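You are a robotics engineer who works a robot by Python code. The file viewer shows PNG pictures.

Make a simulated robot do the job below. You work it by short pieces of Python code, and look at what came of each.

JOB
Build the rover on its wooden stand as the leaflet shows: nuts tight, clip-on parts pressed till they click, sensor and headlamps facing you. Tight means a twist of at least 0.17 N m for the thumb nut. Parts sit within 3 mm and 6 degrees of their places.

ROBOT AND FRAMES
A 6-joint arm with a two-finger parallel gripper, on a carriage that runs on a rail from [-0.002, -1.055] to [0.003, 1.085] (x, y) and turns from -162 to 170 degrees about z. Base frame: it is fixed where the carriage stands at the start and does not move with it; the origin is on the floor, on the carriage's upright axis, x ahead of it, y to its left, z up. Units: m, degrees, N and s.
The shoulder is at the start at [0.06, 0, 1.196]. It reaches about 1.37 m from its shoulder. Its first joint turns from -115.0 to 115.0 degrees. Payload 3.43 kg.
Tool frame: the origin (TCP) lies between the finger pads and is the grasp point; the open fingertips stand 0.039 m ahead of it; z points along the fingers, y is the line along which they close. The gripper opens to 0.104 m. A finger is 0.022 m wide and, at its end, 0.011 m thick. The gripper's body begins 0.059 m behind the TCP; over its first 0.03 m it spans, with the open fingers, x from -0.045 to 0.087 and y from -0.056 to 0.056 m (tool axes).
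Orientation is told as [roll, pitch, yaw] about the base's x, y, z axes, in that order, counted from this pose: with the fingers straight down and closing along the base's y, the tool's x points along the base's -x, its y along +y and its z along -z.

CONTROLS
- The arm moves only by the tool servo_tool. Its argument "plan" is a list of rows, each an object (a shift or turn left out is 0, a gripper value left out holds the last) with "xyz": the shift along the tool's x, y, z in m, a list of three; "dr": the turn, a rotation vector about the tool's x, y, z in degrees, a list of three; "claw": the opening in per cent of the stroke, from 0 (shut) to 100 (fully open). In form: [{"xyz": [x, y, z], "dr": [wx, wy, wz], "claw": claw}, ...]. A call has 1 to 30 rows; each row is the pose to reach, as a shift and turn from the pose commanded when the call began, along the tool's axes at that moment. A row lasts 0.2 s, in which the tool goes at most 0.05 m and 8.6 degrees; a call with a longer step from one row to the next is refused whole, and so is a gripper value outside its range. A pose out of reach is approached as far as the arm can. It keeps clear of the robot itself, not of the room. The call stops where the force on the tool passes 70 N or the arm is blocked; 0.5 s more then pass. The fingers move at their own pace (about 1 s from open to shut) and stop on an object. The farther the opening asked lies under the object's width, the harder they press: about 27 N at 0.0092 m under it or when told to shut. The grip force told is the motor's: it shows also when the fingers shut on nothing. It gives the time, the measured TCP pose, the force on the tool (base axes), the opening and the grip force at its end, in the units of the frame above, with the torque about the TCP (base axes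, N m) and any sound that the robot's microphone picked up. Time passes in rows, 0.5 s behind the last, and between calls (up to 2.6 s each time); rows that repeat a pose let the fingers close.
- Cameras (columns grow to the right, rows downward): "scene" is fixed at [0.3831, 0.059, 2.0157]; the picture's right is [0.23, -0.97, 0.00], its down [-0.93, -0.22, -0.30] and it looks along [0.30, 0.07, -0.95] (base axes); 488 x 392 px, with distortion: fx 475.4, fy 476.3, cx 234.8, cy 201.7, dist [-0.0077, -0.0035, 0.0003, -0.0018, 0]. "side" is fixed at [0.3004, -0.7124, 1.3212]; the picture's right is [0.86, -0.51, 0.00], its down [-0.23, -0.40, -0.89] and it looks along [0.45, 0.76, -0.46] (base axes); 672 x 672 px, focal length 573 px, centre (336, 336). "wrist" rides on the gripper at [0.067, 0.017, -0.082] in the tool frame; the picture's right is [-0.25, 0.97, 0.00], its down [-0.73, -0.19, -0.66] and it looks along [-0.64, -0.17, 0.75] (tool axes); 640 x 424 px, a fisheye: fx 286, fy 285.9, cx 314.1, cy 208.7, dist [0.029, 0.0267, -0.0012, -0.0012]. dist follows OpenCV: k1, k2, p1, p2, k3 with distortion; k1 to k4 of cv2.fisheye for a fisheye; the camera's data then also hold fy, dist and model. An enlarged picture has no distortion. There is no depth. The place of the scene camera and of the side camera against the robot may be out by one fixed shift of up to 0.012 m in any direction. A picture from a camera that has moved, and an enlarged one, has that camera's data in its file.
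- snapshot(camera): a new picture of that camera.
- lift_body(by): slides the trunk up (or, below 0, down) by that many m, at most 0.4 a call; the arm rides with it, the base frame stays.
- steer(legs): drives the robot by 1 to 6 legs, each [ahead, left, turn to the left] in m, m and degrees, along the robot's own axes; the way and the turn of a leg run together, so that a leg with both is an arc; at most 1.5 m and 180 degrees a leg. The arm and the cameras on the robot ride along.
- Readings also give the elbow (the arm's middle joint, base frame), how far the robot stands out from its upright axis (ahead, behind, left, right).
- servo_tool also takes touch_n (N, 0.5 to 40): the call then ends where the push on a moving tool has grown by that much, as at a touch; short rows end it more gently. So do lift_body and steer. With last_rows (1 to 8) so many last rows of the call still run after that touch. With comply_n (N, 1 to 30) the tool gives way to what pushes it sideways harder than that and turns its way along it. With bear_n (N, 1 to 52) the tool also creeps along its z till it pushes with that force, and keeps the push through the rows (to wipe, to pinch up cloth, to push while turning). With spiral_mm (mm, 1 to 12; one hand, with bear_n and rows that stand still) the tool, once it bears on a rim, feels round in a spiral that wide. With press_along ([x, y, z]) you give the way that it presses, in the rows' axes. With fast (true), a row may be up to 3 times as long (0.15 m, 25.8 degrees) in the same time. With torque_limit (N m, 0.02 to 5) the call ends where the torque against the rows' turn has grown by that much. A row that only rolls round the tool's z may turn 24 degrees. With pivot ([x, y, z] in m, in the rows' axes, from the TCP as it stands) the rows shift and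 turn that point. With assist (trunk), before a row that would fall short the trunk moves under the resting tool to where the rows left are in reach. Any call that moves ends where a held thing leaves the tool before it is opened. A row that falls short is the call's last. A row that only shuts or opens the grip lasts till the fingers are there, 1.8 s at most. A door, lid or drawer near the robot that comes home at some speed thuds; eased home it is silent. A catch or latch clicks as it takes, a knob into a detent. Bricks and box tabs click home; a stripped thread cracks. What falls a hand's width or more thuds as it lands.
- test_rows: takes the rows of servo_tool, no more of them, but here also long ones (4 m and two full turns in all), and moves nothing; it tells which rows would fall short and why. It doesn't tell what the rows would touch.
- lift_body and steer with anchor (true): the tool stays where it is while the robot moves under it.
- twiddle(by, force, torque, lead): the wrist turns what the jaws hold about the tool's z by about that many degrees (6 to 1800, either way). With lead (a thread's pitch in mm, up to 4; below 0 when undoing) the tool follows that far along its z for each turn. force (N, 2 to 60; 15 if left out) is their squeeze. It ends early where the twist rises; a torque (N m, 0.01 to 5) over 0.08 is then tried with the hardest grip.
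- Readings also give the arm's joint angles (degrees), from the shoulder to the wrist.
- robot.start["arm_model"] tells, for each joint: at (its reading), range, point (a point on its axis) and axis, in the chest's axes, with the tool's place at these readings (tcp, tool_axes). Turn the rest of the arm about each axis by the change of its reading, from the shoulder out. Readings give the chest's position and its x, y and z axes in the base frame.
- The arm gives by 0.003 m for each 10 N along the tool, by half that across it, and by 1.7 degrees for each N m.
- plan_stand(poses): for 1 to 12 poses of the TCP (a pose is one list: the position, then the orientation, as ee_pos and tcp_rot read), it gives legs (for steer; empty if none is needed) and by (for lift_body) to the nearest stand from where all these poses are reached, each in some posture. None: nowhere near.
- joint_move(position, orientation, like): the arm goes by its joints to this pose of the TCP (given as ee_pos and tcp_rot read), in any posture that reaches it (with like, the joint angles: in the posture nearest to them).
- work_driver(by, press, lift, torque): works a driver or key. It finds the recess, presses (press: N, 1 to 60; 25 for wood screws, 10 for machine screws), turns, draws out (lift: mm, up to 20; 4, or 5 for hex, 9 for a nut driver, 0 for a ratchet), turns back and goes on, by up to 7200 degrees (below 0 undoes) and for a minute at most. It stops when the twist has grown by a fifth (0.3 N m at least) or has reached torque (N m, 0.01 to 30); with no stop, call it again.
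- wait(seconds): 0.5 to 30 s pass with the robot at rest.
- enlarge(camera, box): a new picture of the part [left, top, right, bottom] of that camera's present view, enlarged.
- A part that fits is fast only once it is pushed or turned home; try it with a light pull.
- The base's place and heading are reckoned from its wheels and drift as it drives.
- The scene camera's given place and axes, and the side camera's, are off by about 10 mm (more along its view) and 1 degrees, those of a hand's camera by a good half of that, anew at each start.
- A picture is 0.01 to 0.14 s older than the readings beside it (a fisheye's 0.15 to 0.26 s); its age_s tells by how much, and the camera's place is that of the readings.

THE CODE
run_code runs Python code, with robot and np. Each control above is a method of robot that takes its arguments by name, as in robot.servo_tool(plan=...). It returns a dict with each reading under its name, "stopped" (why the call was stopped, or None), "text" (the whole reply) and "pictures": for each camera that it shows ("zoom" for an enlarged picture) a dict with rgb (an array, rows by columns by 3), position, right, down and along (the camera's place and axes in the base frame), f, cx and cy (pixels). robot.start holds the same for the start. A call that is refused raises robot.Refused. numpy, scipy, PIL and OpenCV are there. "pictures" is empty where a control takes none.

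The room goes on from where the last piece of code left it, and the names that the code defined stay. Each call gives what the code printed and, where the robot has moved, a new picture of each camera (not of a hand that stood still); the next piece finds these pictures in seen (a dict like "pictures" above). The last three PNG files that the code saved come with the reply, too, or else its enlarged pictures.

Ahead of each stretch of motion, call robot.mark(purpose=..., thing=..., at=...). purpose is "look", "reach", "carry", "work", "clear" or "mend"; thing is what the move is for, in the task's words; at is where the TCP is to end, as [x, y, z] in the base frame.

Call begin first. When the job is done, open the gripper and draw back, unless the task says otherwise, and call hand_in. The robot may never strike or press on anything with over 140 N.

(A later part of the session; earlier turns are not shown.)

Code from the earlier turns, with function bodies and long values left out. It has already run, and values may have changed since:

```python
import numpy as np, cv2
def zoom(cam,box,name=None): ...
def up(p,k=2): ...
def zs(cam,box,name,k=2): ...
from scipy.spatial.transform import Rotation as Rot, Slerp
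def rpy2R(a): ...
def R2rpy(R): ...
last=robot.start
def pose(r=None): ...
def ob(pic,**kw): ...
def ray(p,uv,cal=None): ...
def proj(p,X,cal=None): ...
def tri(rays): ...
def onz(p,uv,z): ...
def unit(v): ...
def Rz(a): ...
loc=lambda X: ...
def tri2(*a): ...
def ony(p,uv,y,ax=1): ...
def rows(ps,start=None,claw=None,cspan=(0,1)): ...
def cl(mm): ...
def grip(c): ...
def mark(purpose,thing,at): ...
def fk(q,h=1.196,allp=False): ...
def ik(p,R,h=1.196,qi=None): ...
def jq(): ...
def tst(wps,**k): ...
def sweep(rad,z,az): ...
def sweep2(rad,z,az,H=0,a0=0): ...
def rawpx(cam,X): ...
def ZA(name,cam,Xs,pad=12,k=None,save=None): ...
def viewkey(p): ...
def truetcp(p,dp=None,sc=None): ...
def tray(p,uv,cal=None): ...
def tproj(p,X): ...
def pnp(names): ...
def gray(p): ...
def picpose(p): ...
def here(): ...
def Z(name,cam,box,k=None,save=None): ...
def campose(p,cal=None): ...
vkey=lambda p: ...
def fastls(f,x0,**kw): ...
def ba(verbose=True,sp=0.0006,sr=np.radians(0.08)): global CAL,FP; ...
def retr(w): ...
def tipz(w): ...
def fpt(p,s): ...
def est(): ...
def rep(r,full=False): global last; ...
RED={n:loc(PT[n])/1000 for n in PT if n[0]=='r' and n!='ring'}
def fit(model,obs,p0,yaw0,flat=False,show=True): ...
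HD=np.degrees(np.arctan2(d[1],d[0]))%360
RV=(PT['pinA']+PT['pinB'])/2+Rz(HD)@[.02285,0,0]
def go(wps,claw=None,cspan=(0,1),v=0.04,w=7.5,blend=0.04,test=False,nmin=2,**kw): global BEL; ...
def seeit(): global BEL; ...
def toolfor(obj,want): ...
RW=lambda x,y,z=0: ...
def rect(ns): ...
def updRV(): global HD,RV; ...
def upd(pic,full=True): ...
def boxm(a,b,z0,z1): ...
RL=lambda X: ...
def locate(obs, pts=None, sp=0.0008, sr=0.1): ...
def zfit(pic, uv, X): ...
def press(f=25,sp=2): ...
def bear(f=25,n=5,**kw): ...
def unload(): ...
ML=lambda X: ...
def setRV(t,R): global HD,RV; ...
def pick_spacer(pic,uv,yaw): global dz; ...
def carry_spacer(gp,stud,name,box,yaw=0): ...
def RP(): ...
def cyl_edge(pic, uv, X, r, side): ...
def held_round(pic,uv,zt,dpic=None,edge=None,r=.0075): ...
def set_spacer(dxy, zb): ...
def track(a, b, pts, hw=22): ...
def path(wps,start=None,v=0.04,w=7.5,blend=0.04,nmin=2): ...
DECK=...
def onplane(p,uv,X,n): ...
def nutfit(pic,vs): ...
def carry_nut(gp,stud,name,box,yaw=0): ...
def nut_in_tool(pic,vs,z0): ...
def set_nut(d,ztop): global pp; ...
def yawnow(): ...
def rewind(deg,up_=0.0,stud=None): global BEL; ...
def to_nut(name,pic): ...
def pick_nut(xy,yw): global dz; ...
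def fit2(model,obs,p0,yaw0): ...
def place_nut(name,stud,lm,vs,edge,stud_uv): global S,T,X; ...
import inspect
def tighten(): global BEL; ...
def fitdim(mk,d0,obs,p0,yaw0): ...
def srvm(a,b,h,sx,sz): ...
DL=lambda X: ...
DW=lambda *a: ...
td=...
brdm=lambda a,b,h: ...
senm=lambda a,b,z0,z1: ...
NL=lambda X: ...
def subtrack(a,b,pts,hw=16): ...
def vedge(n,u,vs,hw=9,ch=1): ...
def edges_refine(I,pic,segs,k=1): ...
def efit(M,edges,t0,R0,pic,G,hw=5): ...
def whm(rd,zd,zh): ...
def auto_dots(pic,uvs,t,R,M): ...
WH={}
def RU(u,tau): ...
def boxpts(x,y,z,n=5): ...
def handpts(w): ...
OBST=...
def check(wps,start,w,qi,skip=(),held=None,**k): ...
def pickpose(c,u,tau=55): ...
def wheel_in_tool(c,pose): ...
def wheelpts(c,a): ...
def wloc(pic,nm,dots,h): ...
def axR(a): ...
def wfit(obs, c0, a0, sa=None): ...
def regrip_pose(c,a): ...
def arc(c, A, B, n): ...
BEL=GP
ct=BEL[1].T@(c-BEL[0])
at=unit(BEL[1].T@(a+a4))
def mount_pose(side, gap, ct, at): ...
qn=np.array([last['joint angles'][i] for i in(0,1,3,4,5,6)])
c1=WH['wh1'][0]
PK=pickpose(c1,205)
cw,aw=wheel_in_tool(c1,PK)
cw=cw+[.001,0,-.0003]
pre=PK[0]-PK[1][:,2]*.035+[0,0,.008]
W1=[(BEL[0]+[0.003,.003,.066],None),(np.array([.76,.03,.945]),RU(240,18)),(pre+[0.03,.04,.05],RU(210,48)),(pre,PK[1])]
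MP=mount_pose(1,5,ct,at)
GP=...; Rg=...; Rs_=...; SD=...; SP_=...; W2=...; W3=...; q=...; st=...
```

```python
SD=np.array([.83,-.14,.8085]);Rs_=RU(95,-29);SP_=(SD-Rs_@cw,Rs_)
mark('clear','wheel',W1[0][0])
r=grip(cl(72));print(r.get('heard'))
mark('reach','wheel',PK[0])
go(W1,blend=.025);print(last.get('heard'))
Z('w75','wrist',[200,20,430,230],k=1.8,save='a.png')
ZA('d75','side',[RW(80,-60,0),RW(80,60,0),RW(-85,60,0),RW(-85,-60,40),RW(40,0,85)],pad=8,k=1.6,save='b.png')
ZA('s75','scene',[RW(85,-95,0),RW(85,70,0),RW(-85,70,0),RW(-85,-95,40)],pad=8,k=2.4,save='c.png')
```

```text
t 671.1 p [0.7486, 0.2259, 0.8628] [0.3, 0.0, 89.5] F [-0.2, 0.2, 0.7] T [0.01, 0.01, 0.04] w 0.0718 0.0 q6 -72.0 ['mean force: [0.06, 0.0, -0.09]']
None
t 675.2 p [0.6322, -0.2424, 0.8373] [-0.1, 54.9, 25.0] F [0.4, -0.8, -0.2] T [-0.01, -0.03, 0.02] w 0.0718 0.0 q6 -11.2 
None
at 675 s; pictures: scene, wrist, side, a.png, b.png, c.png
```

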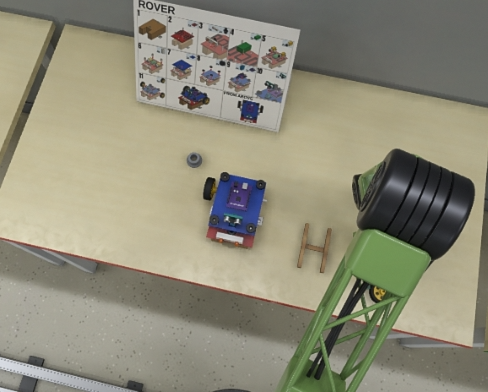

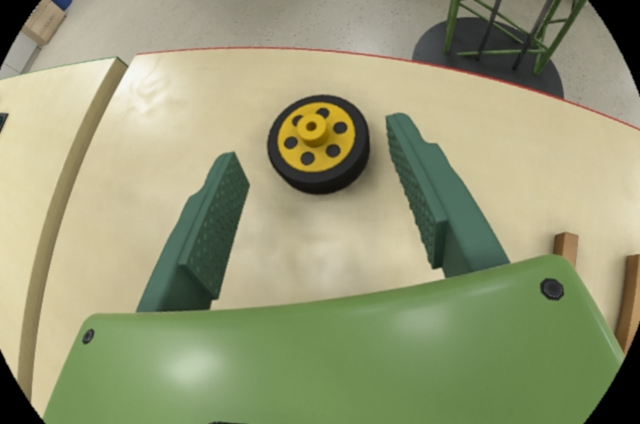

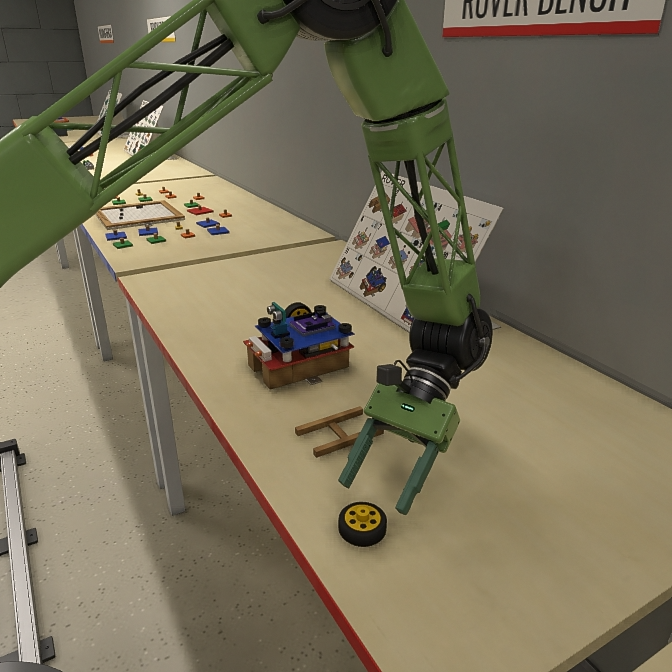

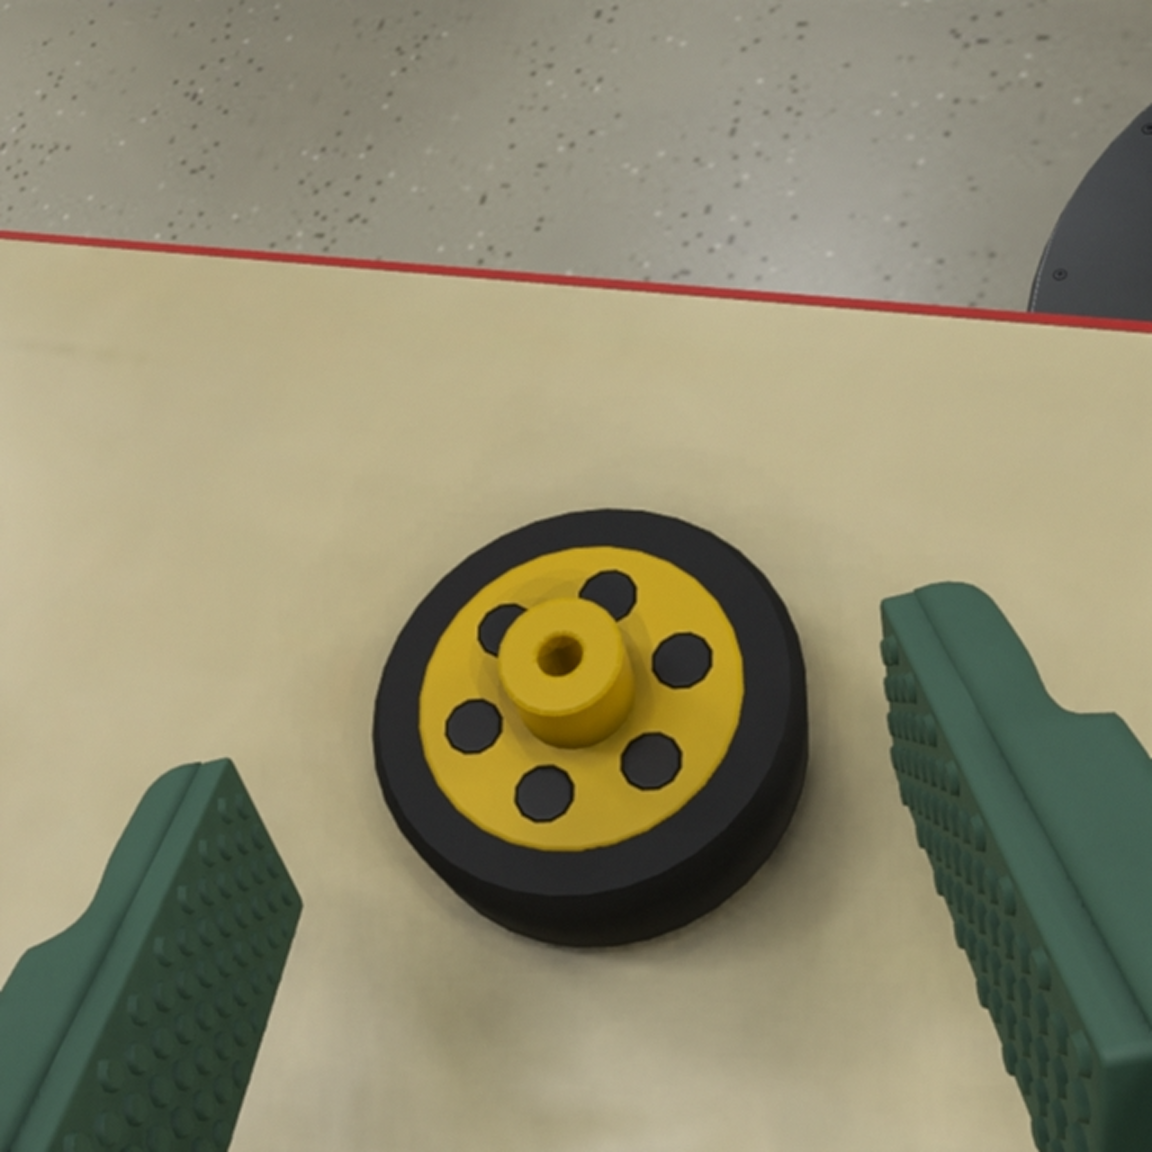

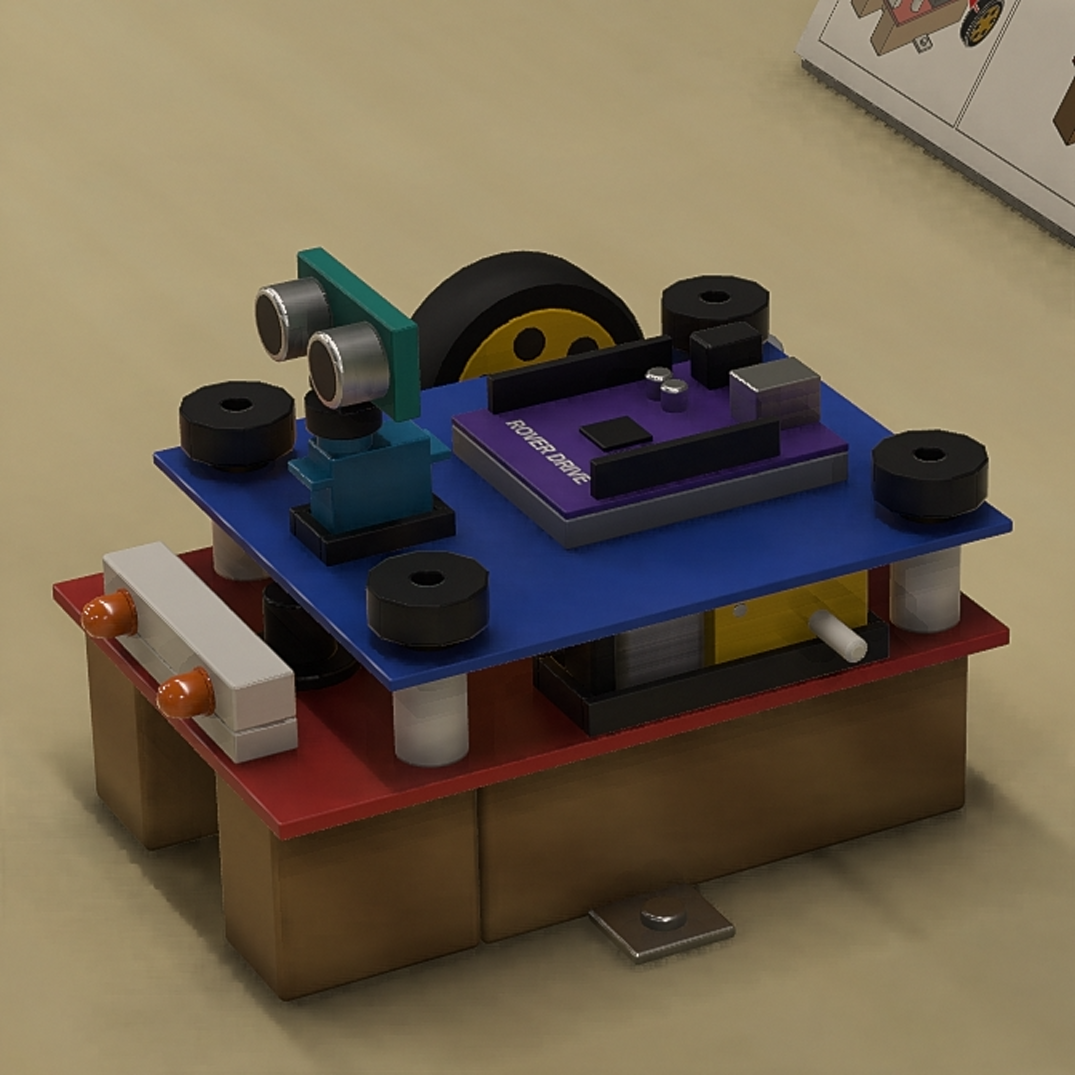

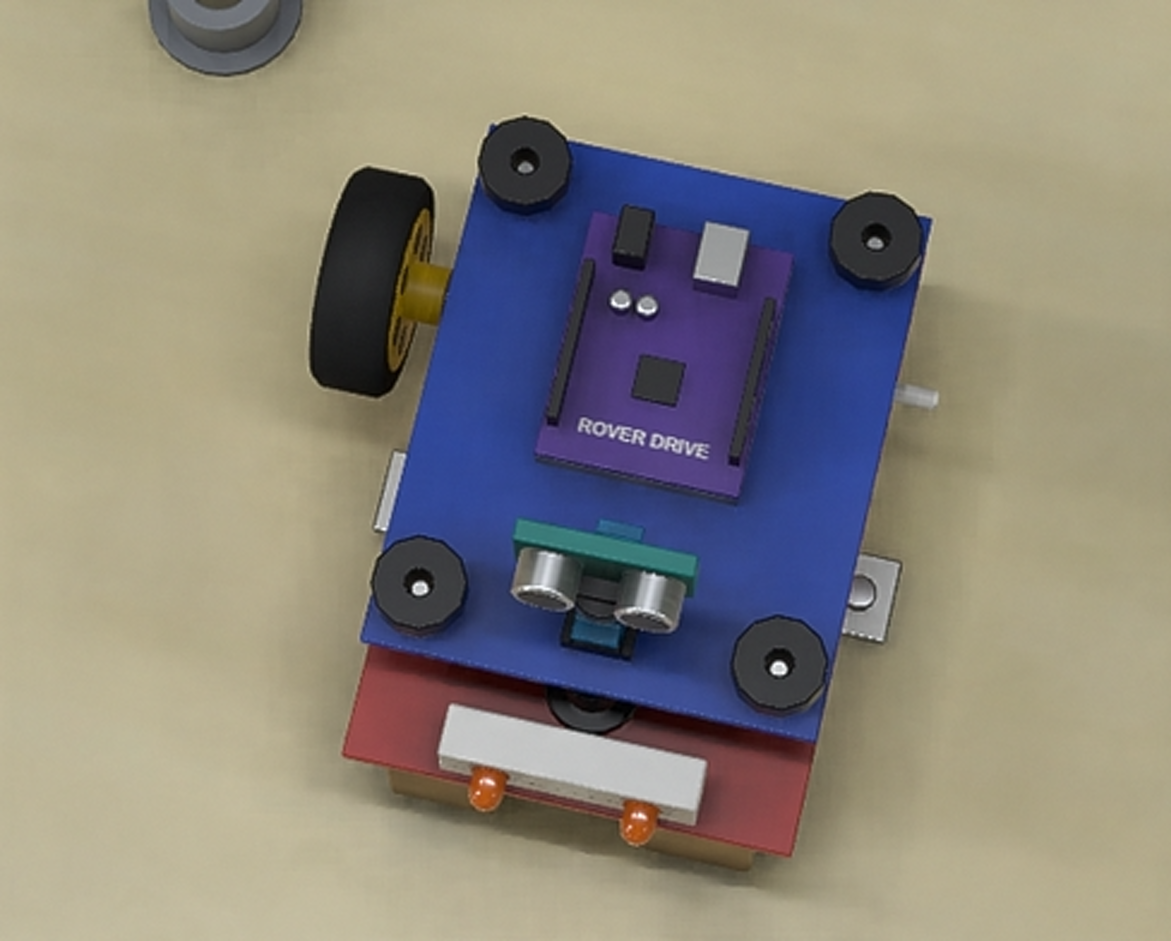

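```python
t,R=fit2(RED,{'d75':{'rc1':(280,826),'rc2':(52,585),'rc4':(1010,629)}},RV,HD); setRV(t,R)
td,Rd=fit2(DECK,{'d75':{'bc3':(392,682),'bc4':(153,453),'bc2':(1013,520)}},td,180);DPT={n:td+Rd@v for n,v in DECK.items()}
wloc('w75','wh1',[(682,660),(651,761),(544,793),(473,726),(608,597)],(561,654))
mark('reach','wheel',PK[0])
go([(PK[0]-PK[1][:,2]*.014+[0,0,.002],PK[1]),PK],v=.014,blend=.008,claw=cl(68),cspan=(0,.7))
grip(cl(40))
mark('carry','wheel',SP_[0])
W2=[(PK[0]+[0,0,.035],None),(SP_[0]+[-.02,-.01,.05],RU(103,-22)),(SP_[0]+[0,0,.007],Rs_)]
go(W2,blend=.02,w=7)
Z('w76','wrist',[200,50,430,260],k=1.8,save='a.png')
ZA('d76','side',[SD+[0,0,.01]],pad=50,k=1.6,save='b.png')
```

```text
fit2 [  0.7084   0.1433 179.8406] rms 0.3 []
fit2 [  0.7218   0.1432 179.9909] rms 0.8 []
dp [-0.39 -1.5  -0.4   0.    0.01 -0.01] []
t 676.7 p [0.6095, -0.2534, 0.8085] [-0.1, 55.0, 24.8] F [0.8, -0.2, -0.3] T [0.03, -0.02, 0.0] w 0.0676 0.0 q6 -8.9 
t 677.5 p [0.6096, -0.2535, 0.8084] [-0.1, 55.0, 24.8] F [0.6, 0.0, -0.8] T [-0.01, -0.02, -0.02] w 0.0596 26.7 q6 -8.9 ['mean force: [0.27, 0.16, 0.02]']
t 682.6 p [0.8306, -0.1243, 0.8369] [0.3, -28.9, -85.2] F [-0.7, 0.5, 0.1] T [-0.05, -0.01, -0.02] w 0.0596 26.6 q6 136.5
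at 683 s; pictures: scene, wrist, side, a.png, b.png
```

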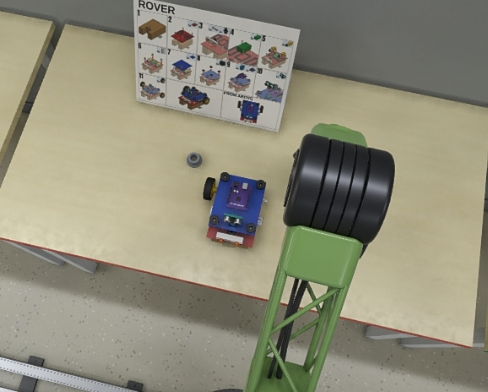

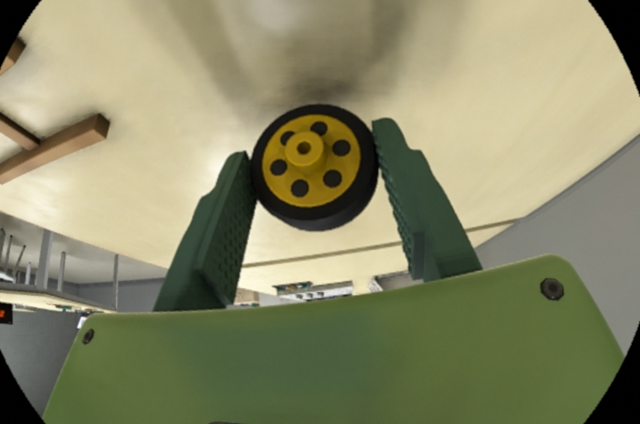

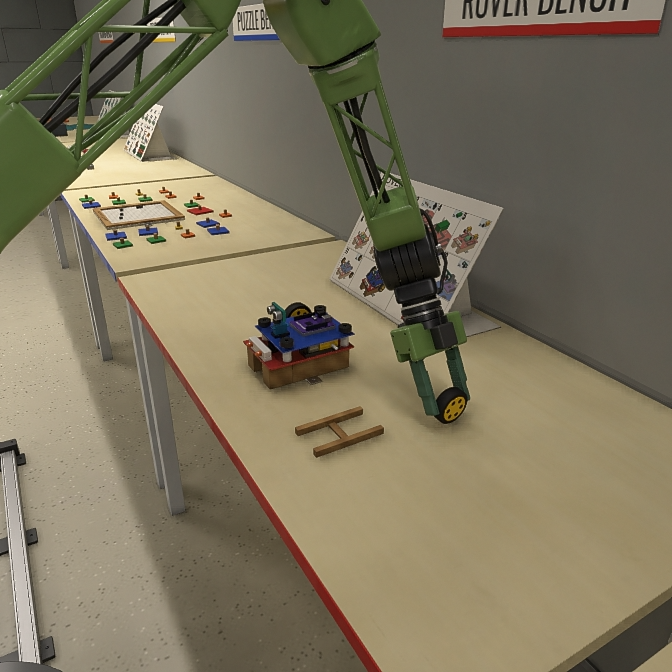

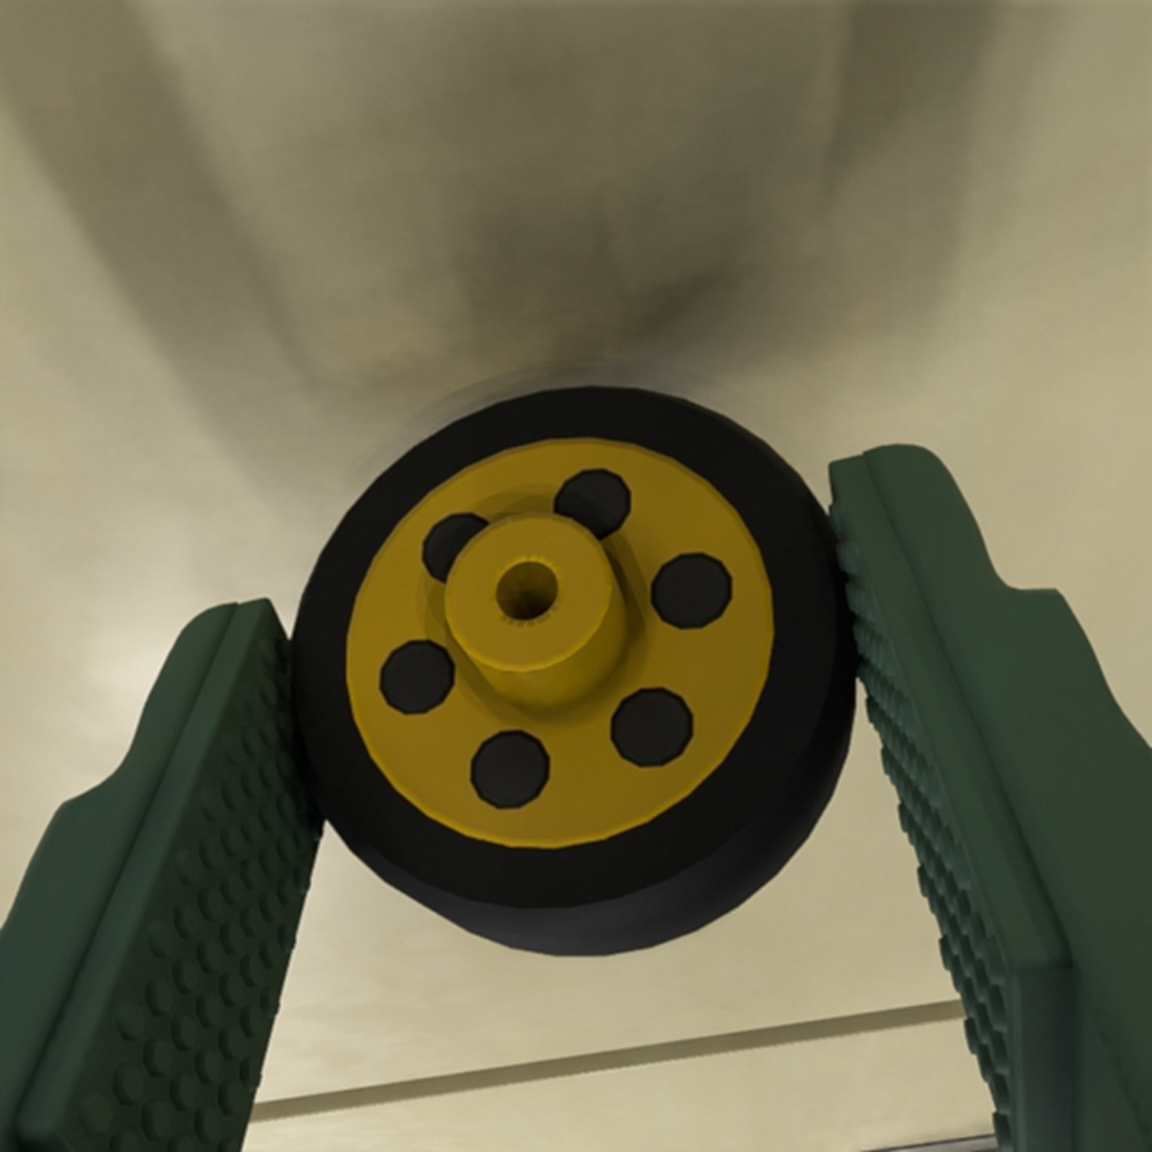

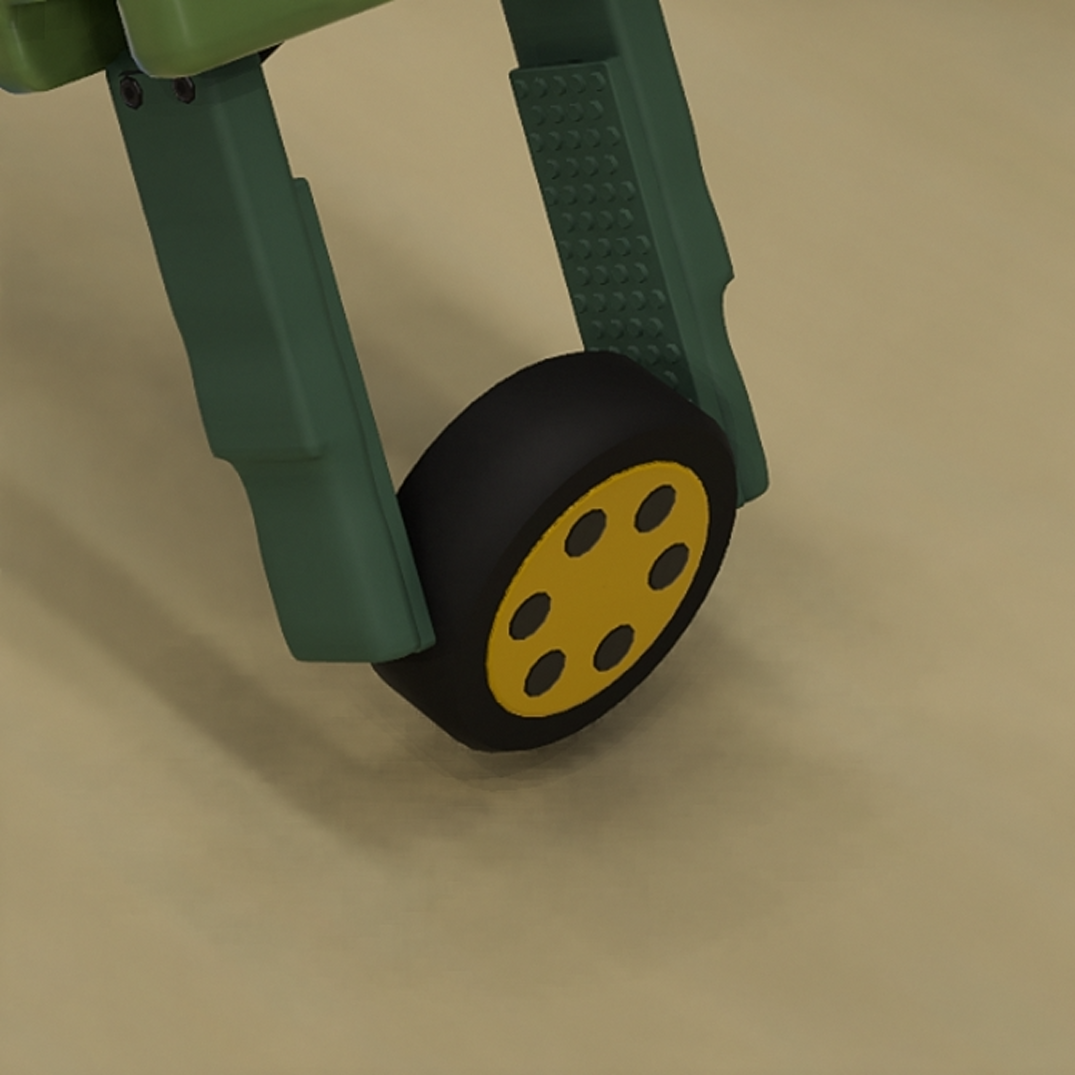

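```python
seeit()
c,a,Rw=wfit({'w76':([(691,590),(652,727),(510,769),(417,677),(593,504)],(527,592))},BEL[0]+BEL[1]@cw,BEL[1]@aw)
oc=np.mean([(585,532),(655,508),(668,566),(613,648),(545,673),(530,615)],0)
Cc,dv=ray('w76',proj('w76',c-a*.01));X=tri([(Cc,dv),ray('d76',oc)]);print('outer centre',X,c-a*.01)
c=X[0]+a*.01;ct2=BEL[1].T@(c-BEL[0]);print(c,ct2,BEL[1].T@a)
mark('carry','wheel',BEL[0]-[0,0,c[2]-.809])
go([(BEL[0]-[0,0,c[2]-.8062],None)],v=.002,blend=0,touch_n=3)
seeit();print(BEL[0]+BEL[1]@ct2)
r=grip(cl(56.3))
Z('w77','wrist',[200,50,430,260],k=1.8,save='a.png')
ZA('d77','side',[SD+[0,0,.01]],pad=50,k=1.6,save='b.png')
```

```text
wheel [ 0.8329 -0.1403  0.8155] heading 95.17 elev 6.42 rms 0.41
outer centre (array([ 0.8334, -0.1507,  0.8139]), np.float64(0.0003738950497209569)) [ 0.8338 -0.1502  0.8144]
[ 0.8326 -0.1408  0.815 ] [-0.0043 -0.0003  0.0276] [ 0.8158 -0.0052 -0.5782]
t 684.2 p [0.83, -0.1244, 0.83] [0.1, -29.0, -85.3] F [-0.5, -0.7, 1.6] T [-0.07, 0.05, -0.02] w 0.0596 26.7 q6 137.3 
[ 0.8318 -0.1413  0.8084]
t 684.8 p [0.83, -0.1241, 0.83] [0.1, -29.0, -85.3] F [0.0, 1.6, 2.2] T [-0.04, 0.02, 0.03] w 0.0596 6.5 q6 137.4 ['mean force: [-0.42, -0.98, 2.82]']
at 685 s; pictures: scene, wrist, side, a.png, b.png
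```

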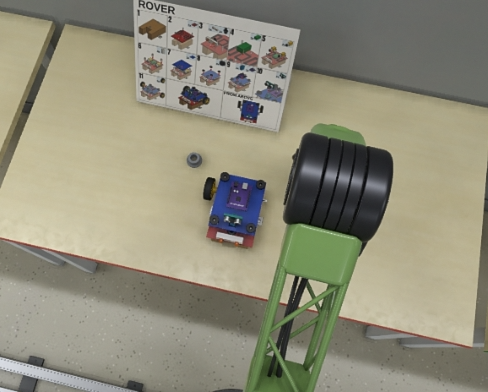

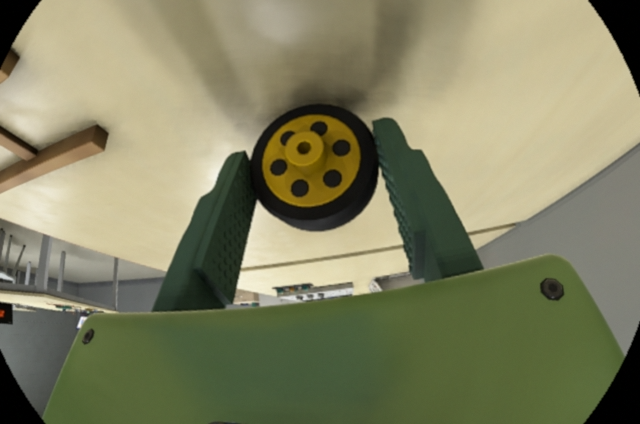

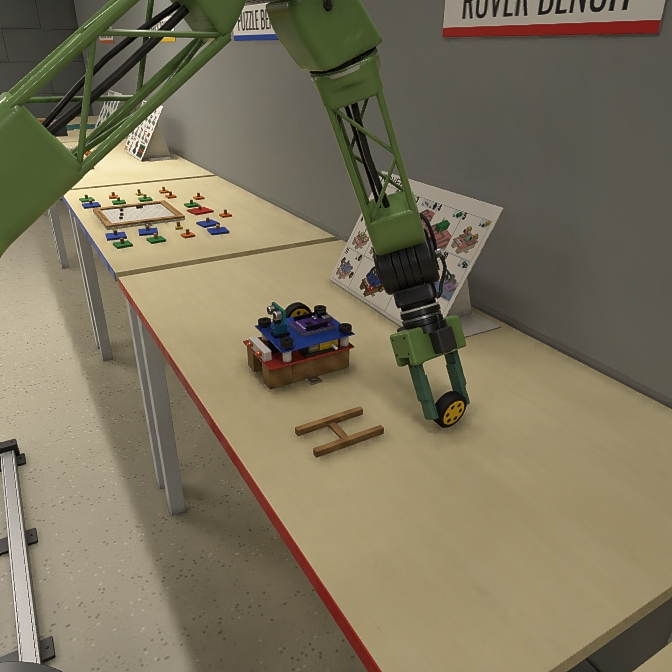

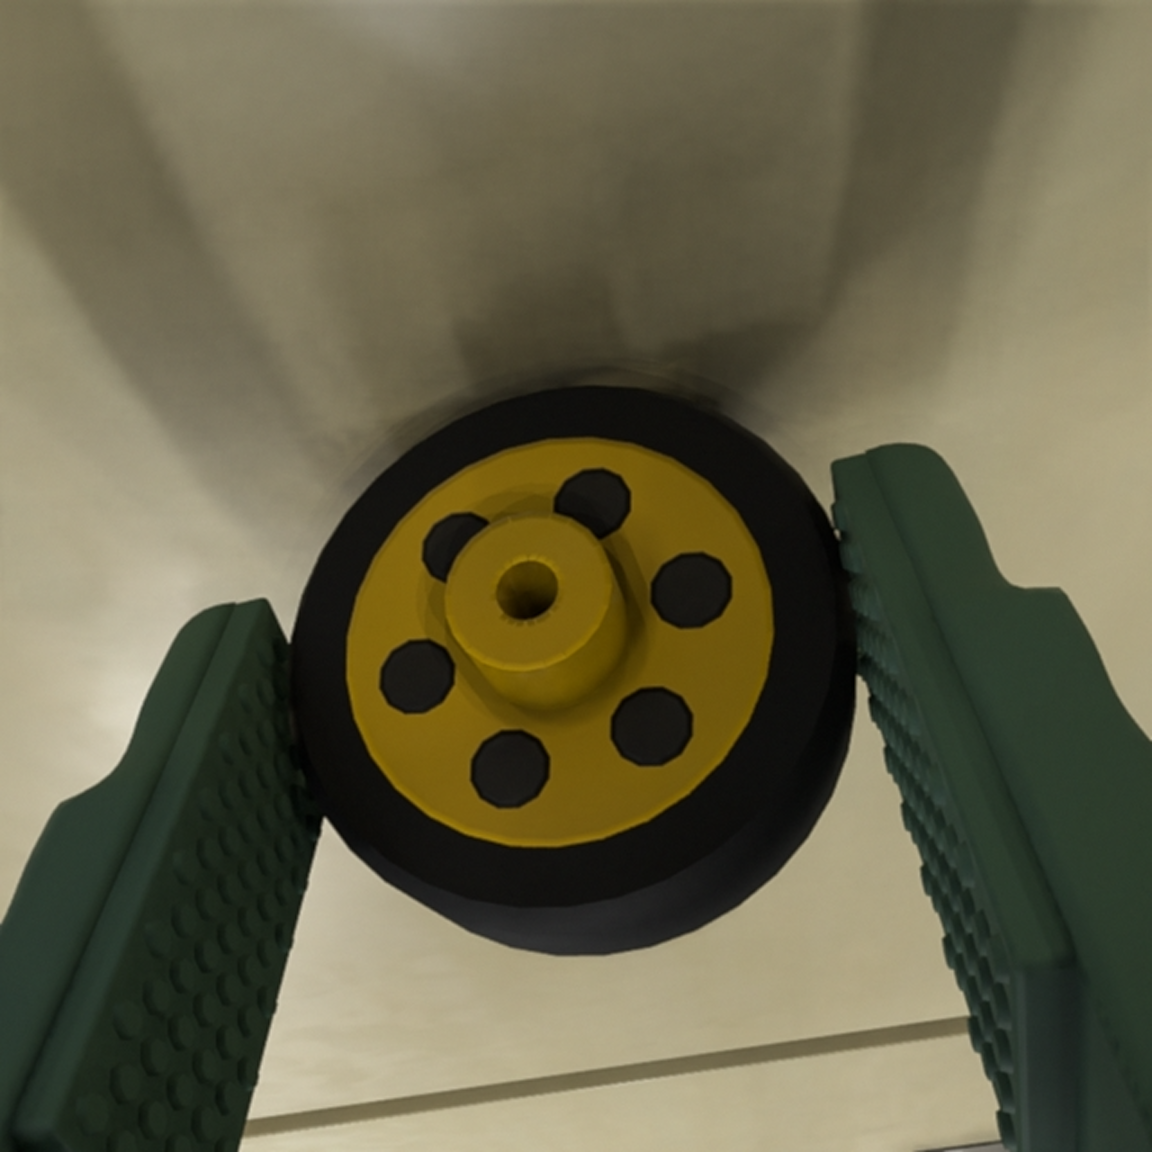

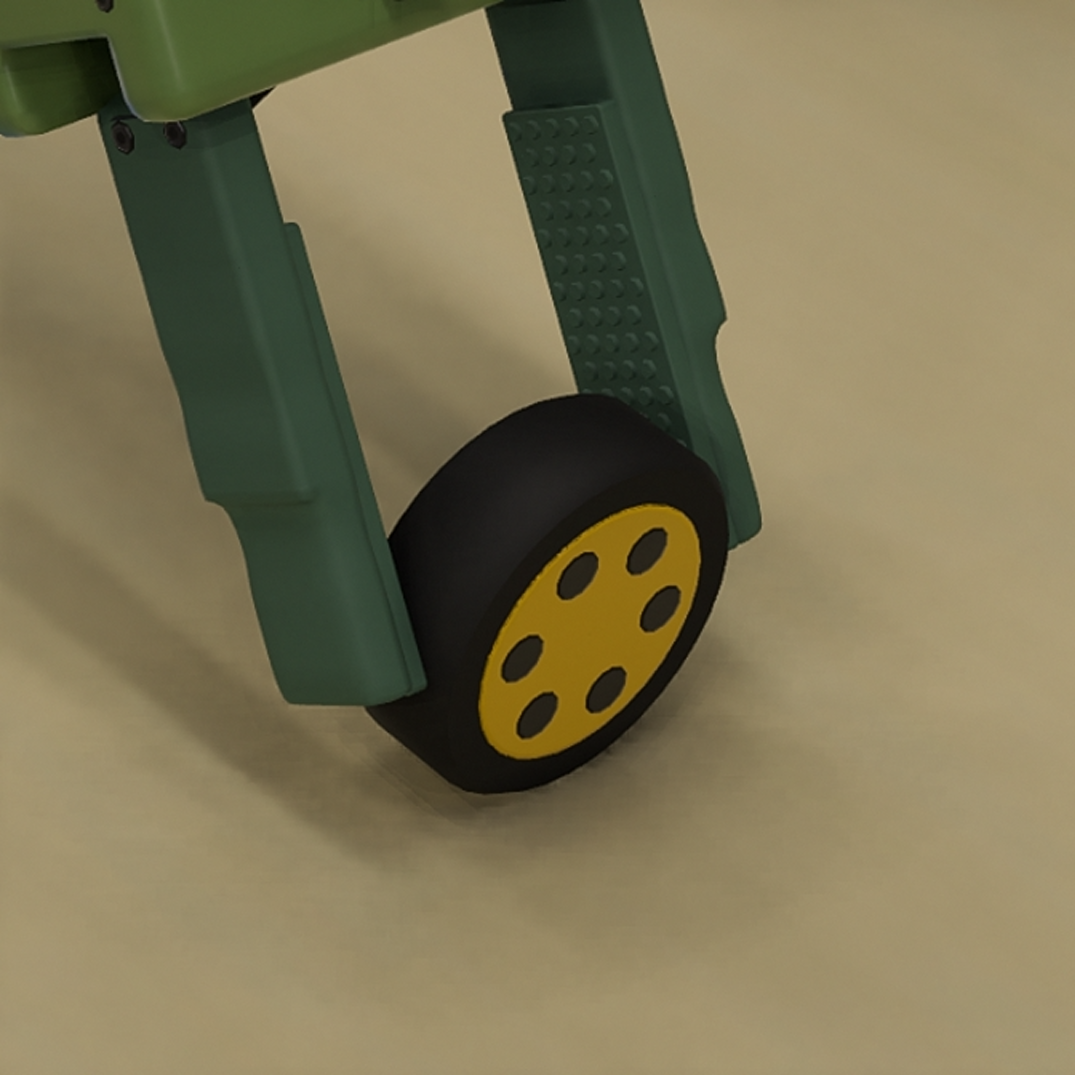

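```python
seeit();at2=BEL[1].T@a
pv=BEL[0]+BEL[1]@(ct2+at2*.0025)
R1=BEL[1]@Rot.from_rotvec([0,np.radians(35.3),0]).as_matrix()
print(R1[:,0],BEL[1]@at2)
B=(pv-R1@(BEL[1].T@(pv-BEL[0])),R1)
ps=[BEL]+arc(pv,BEL,B,11)
mark('reach','wheel',B[0])
r=rep(robot.servo_tool(plan=rows(ps,start=BEL),bear_n=6,press_along=(BEL[1].T@np.array([0,0,-1.])).tolist()));seeit();print(B[0],BEL[0],r['stopped'])
Z('w78','wrist',[200,50,430,260],k=1.8,save='a.png')
ZA('d78','side',[SD+[0,0,.01]],pad=50,k=1.6,save='b.png')
```

```text
[-0.0824  0.9907  0.1086] [-0.0896  0.9897  0.1118]
t 687.7 p [0.8315, -0.1381, 0.8306] [0.0, 6.2, -85.3] F [1.5, 0.5, 8.1] T [0.03, -0.1, -0.03] w 0.0596 6.2 q6 62.6 
[ 0.8319 -0.1391  0.835 ] [ 0.8312 -0.1376  0.831 ] None
at 688 s; pictures: scene, wrist, side, a.png, b.png
```

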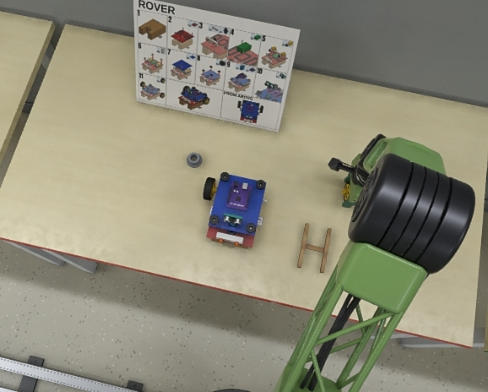

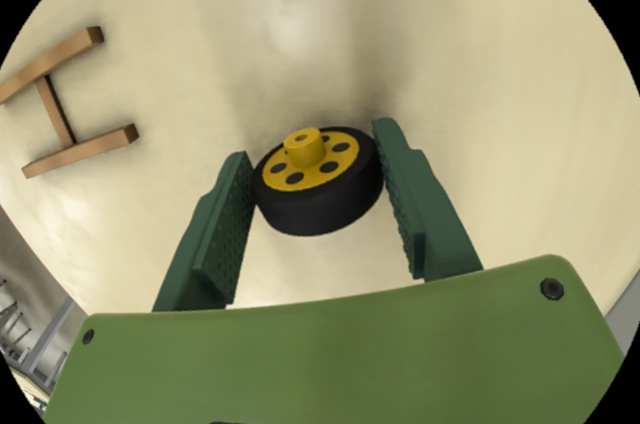

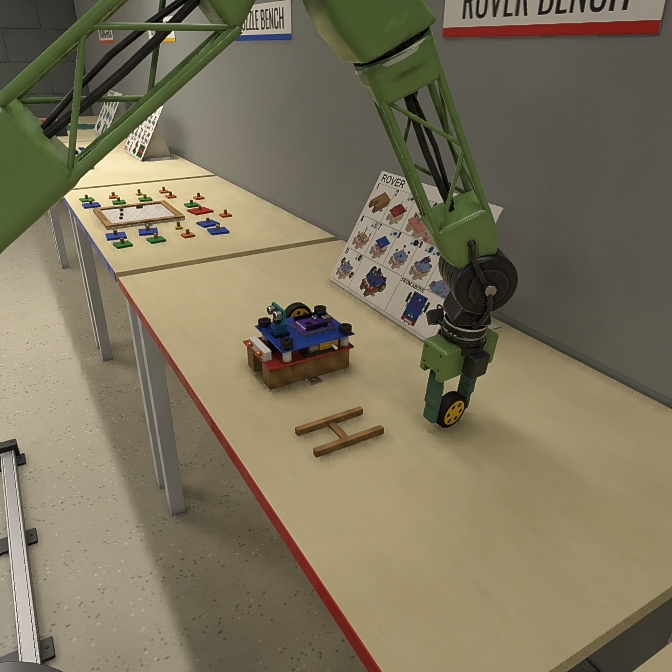

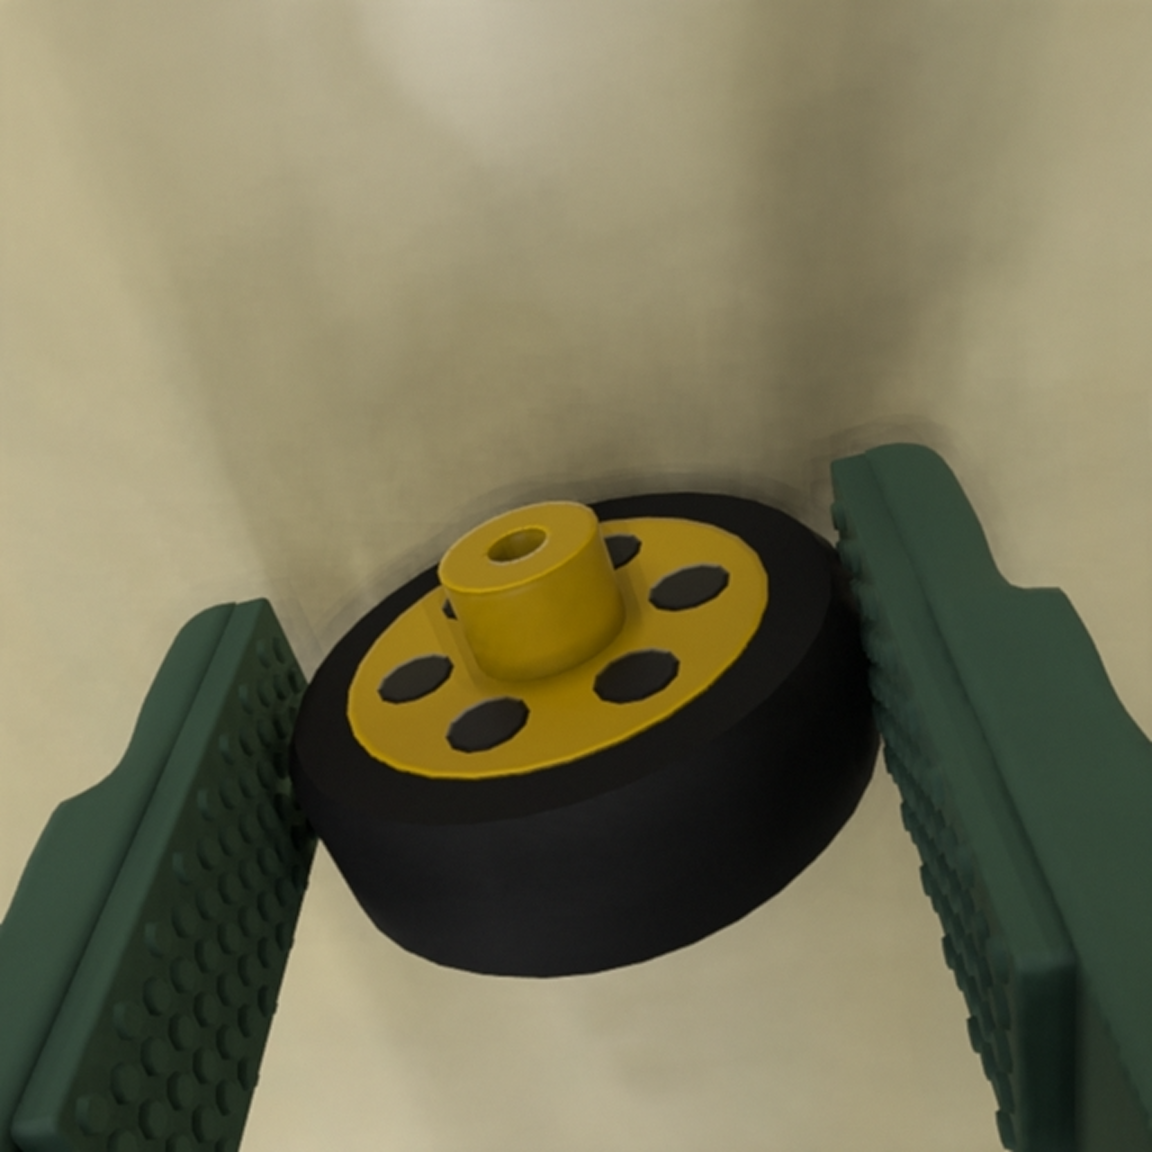

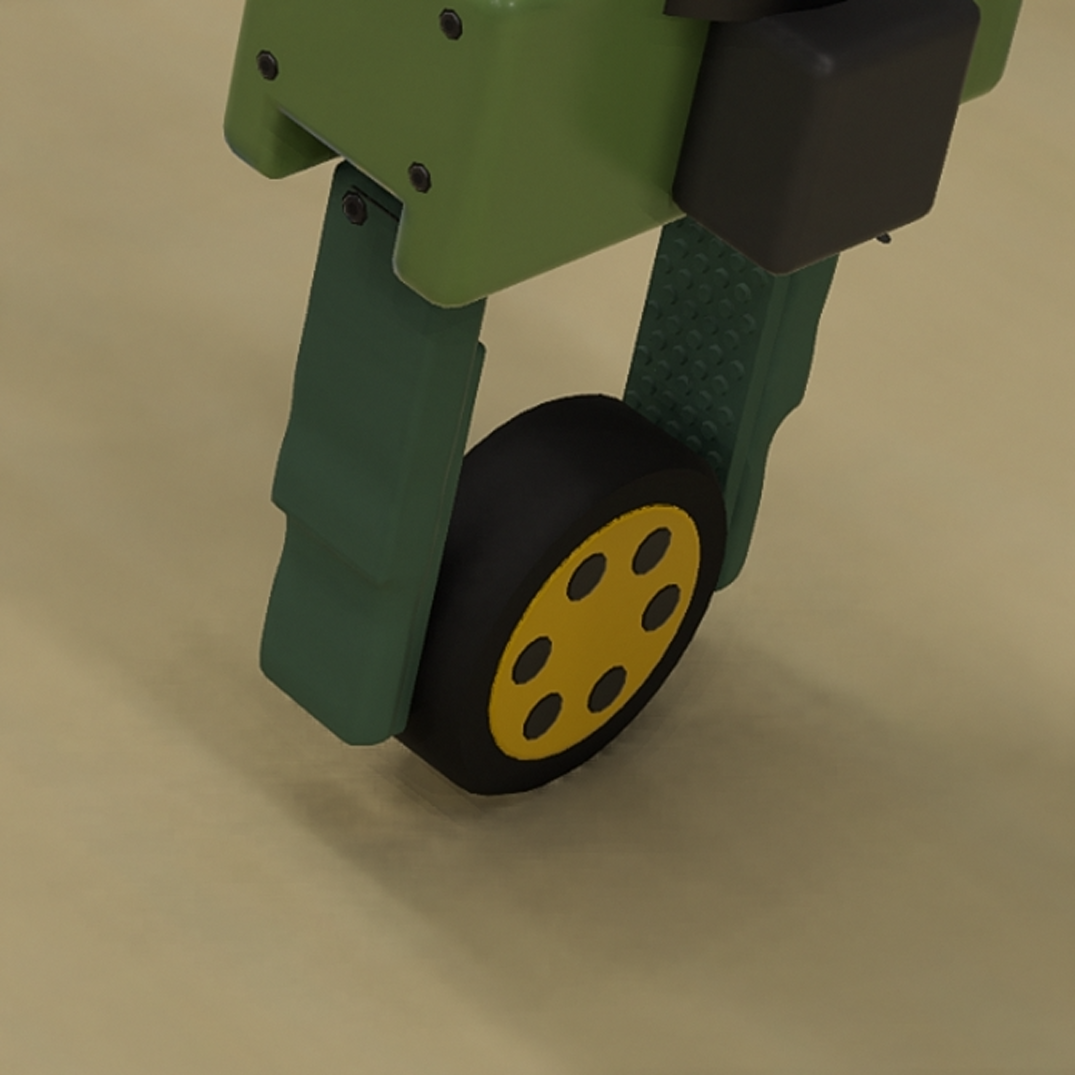

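```python
r=grip(cl(40))
Z('w79','wrist',[200,50,430,260],k=1.8,save='a.png')
ZA('d79','side',[SD+[0,0,.01]],pad=50,k=1.6,save='b.png')
```

```text
t 688.3 p [0.8312, -0.138, 0.8305] [0.2, 6.2, -85.2] F [0.7, 1.0, 5.4] T [0.01, -0.02, 0.0] w 0.0596 24.9 q6 62.5 ['mean force: [0.93, 0.07, 6.98]']
at 688 s; pictures: scene, wrist, side, a.png, b.png
```

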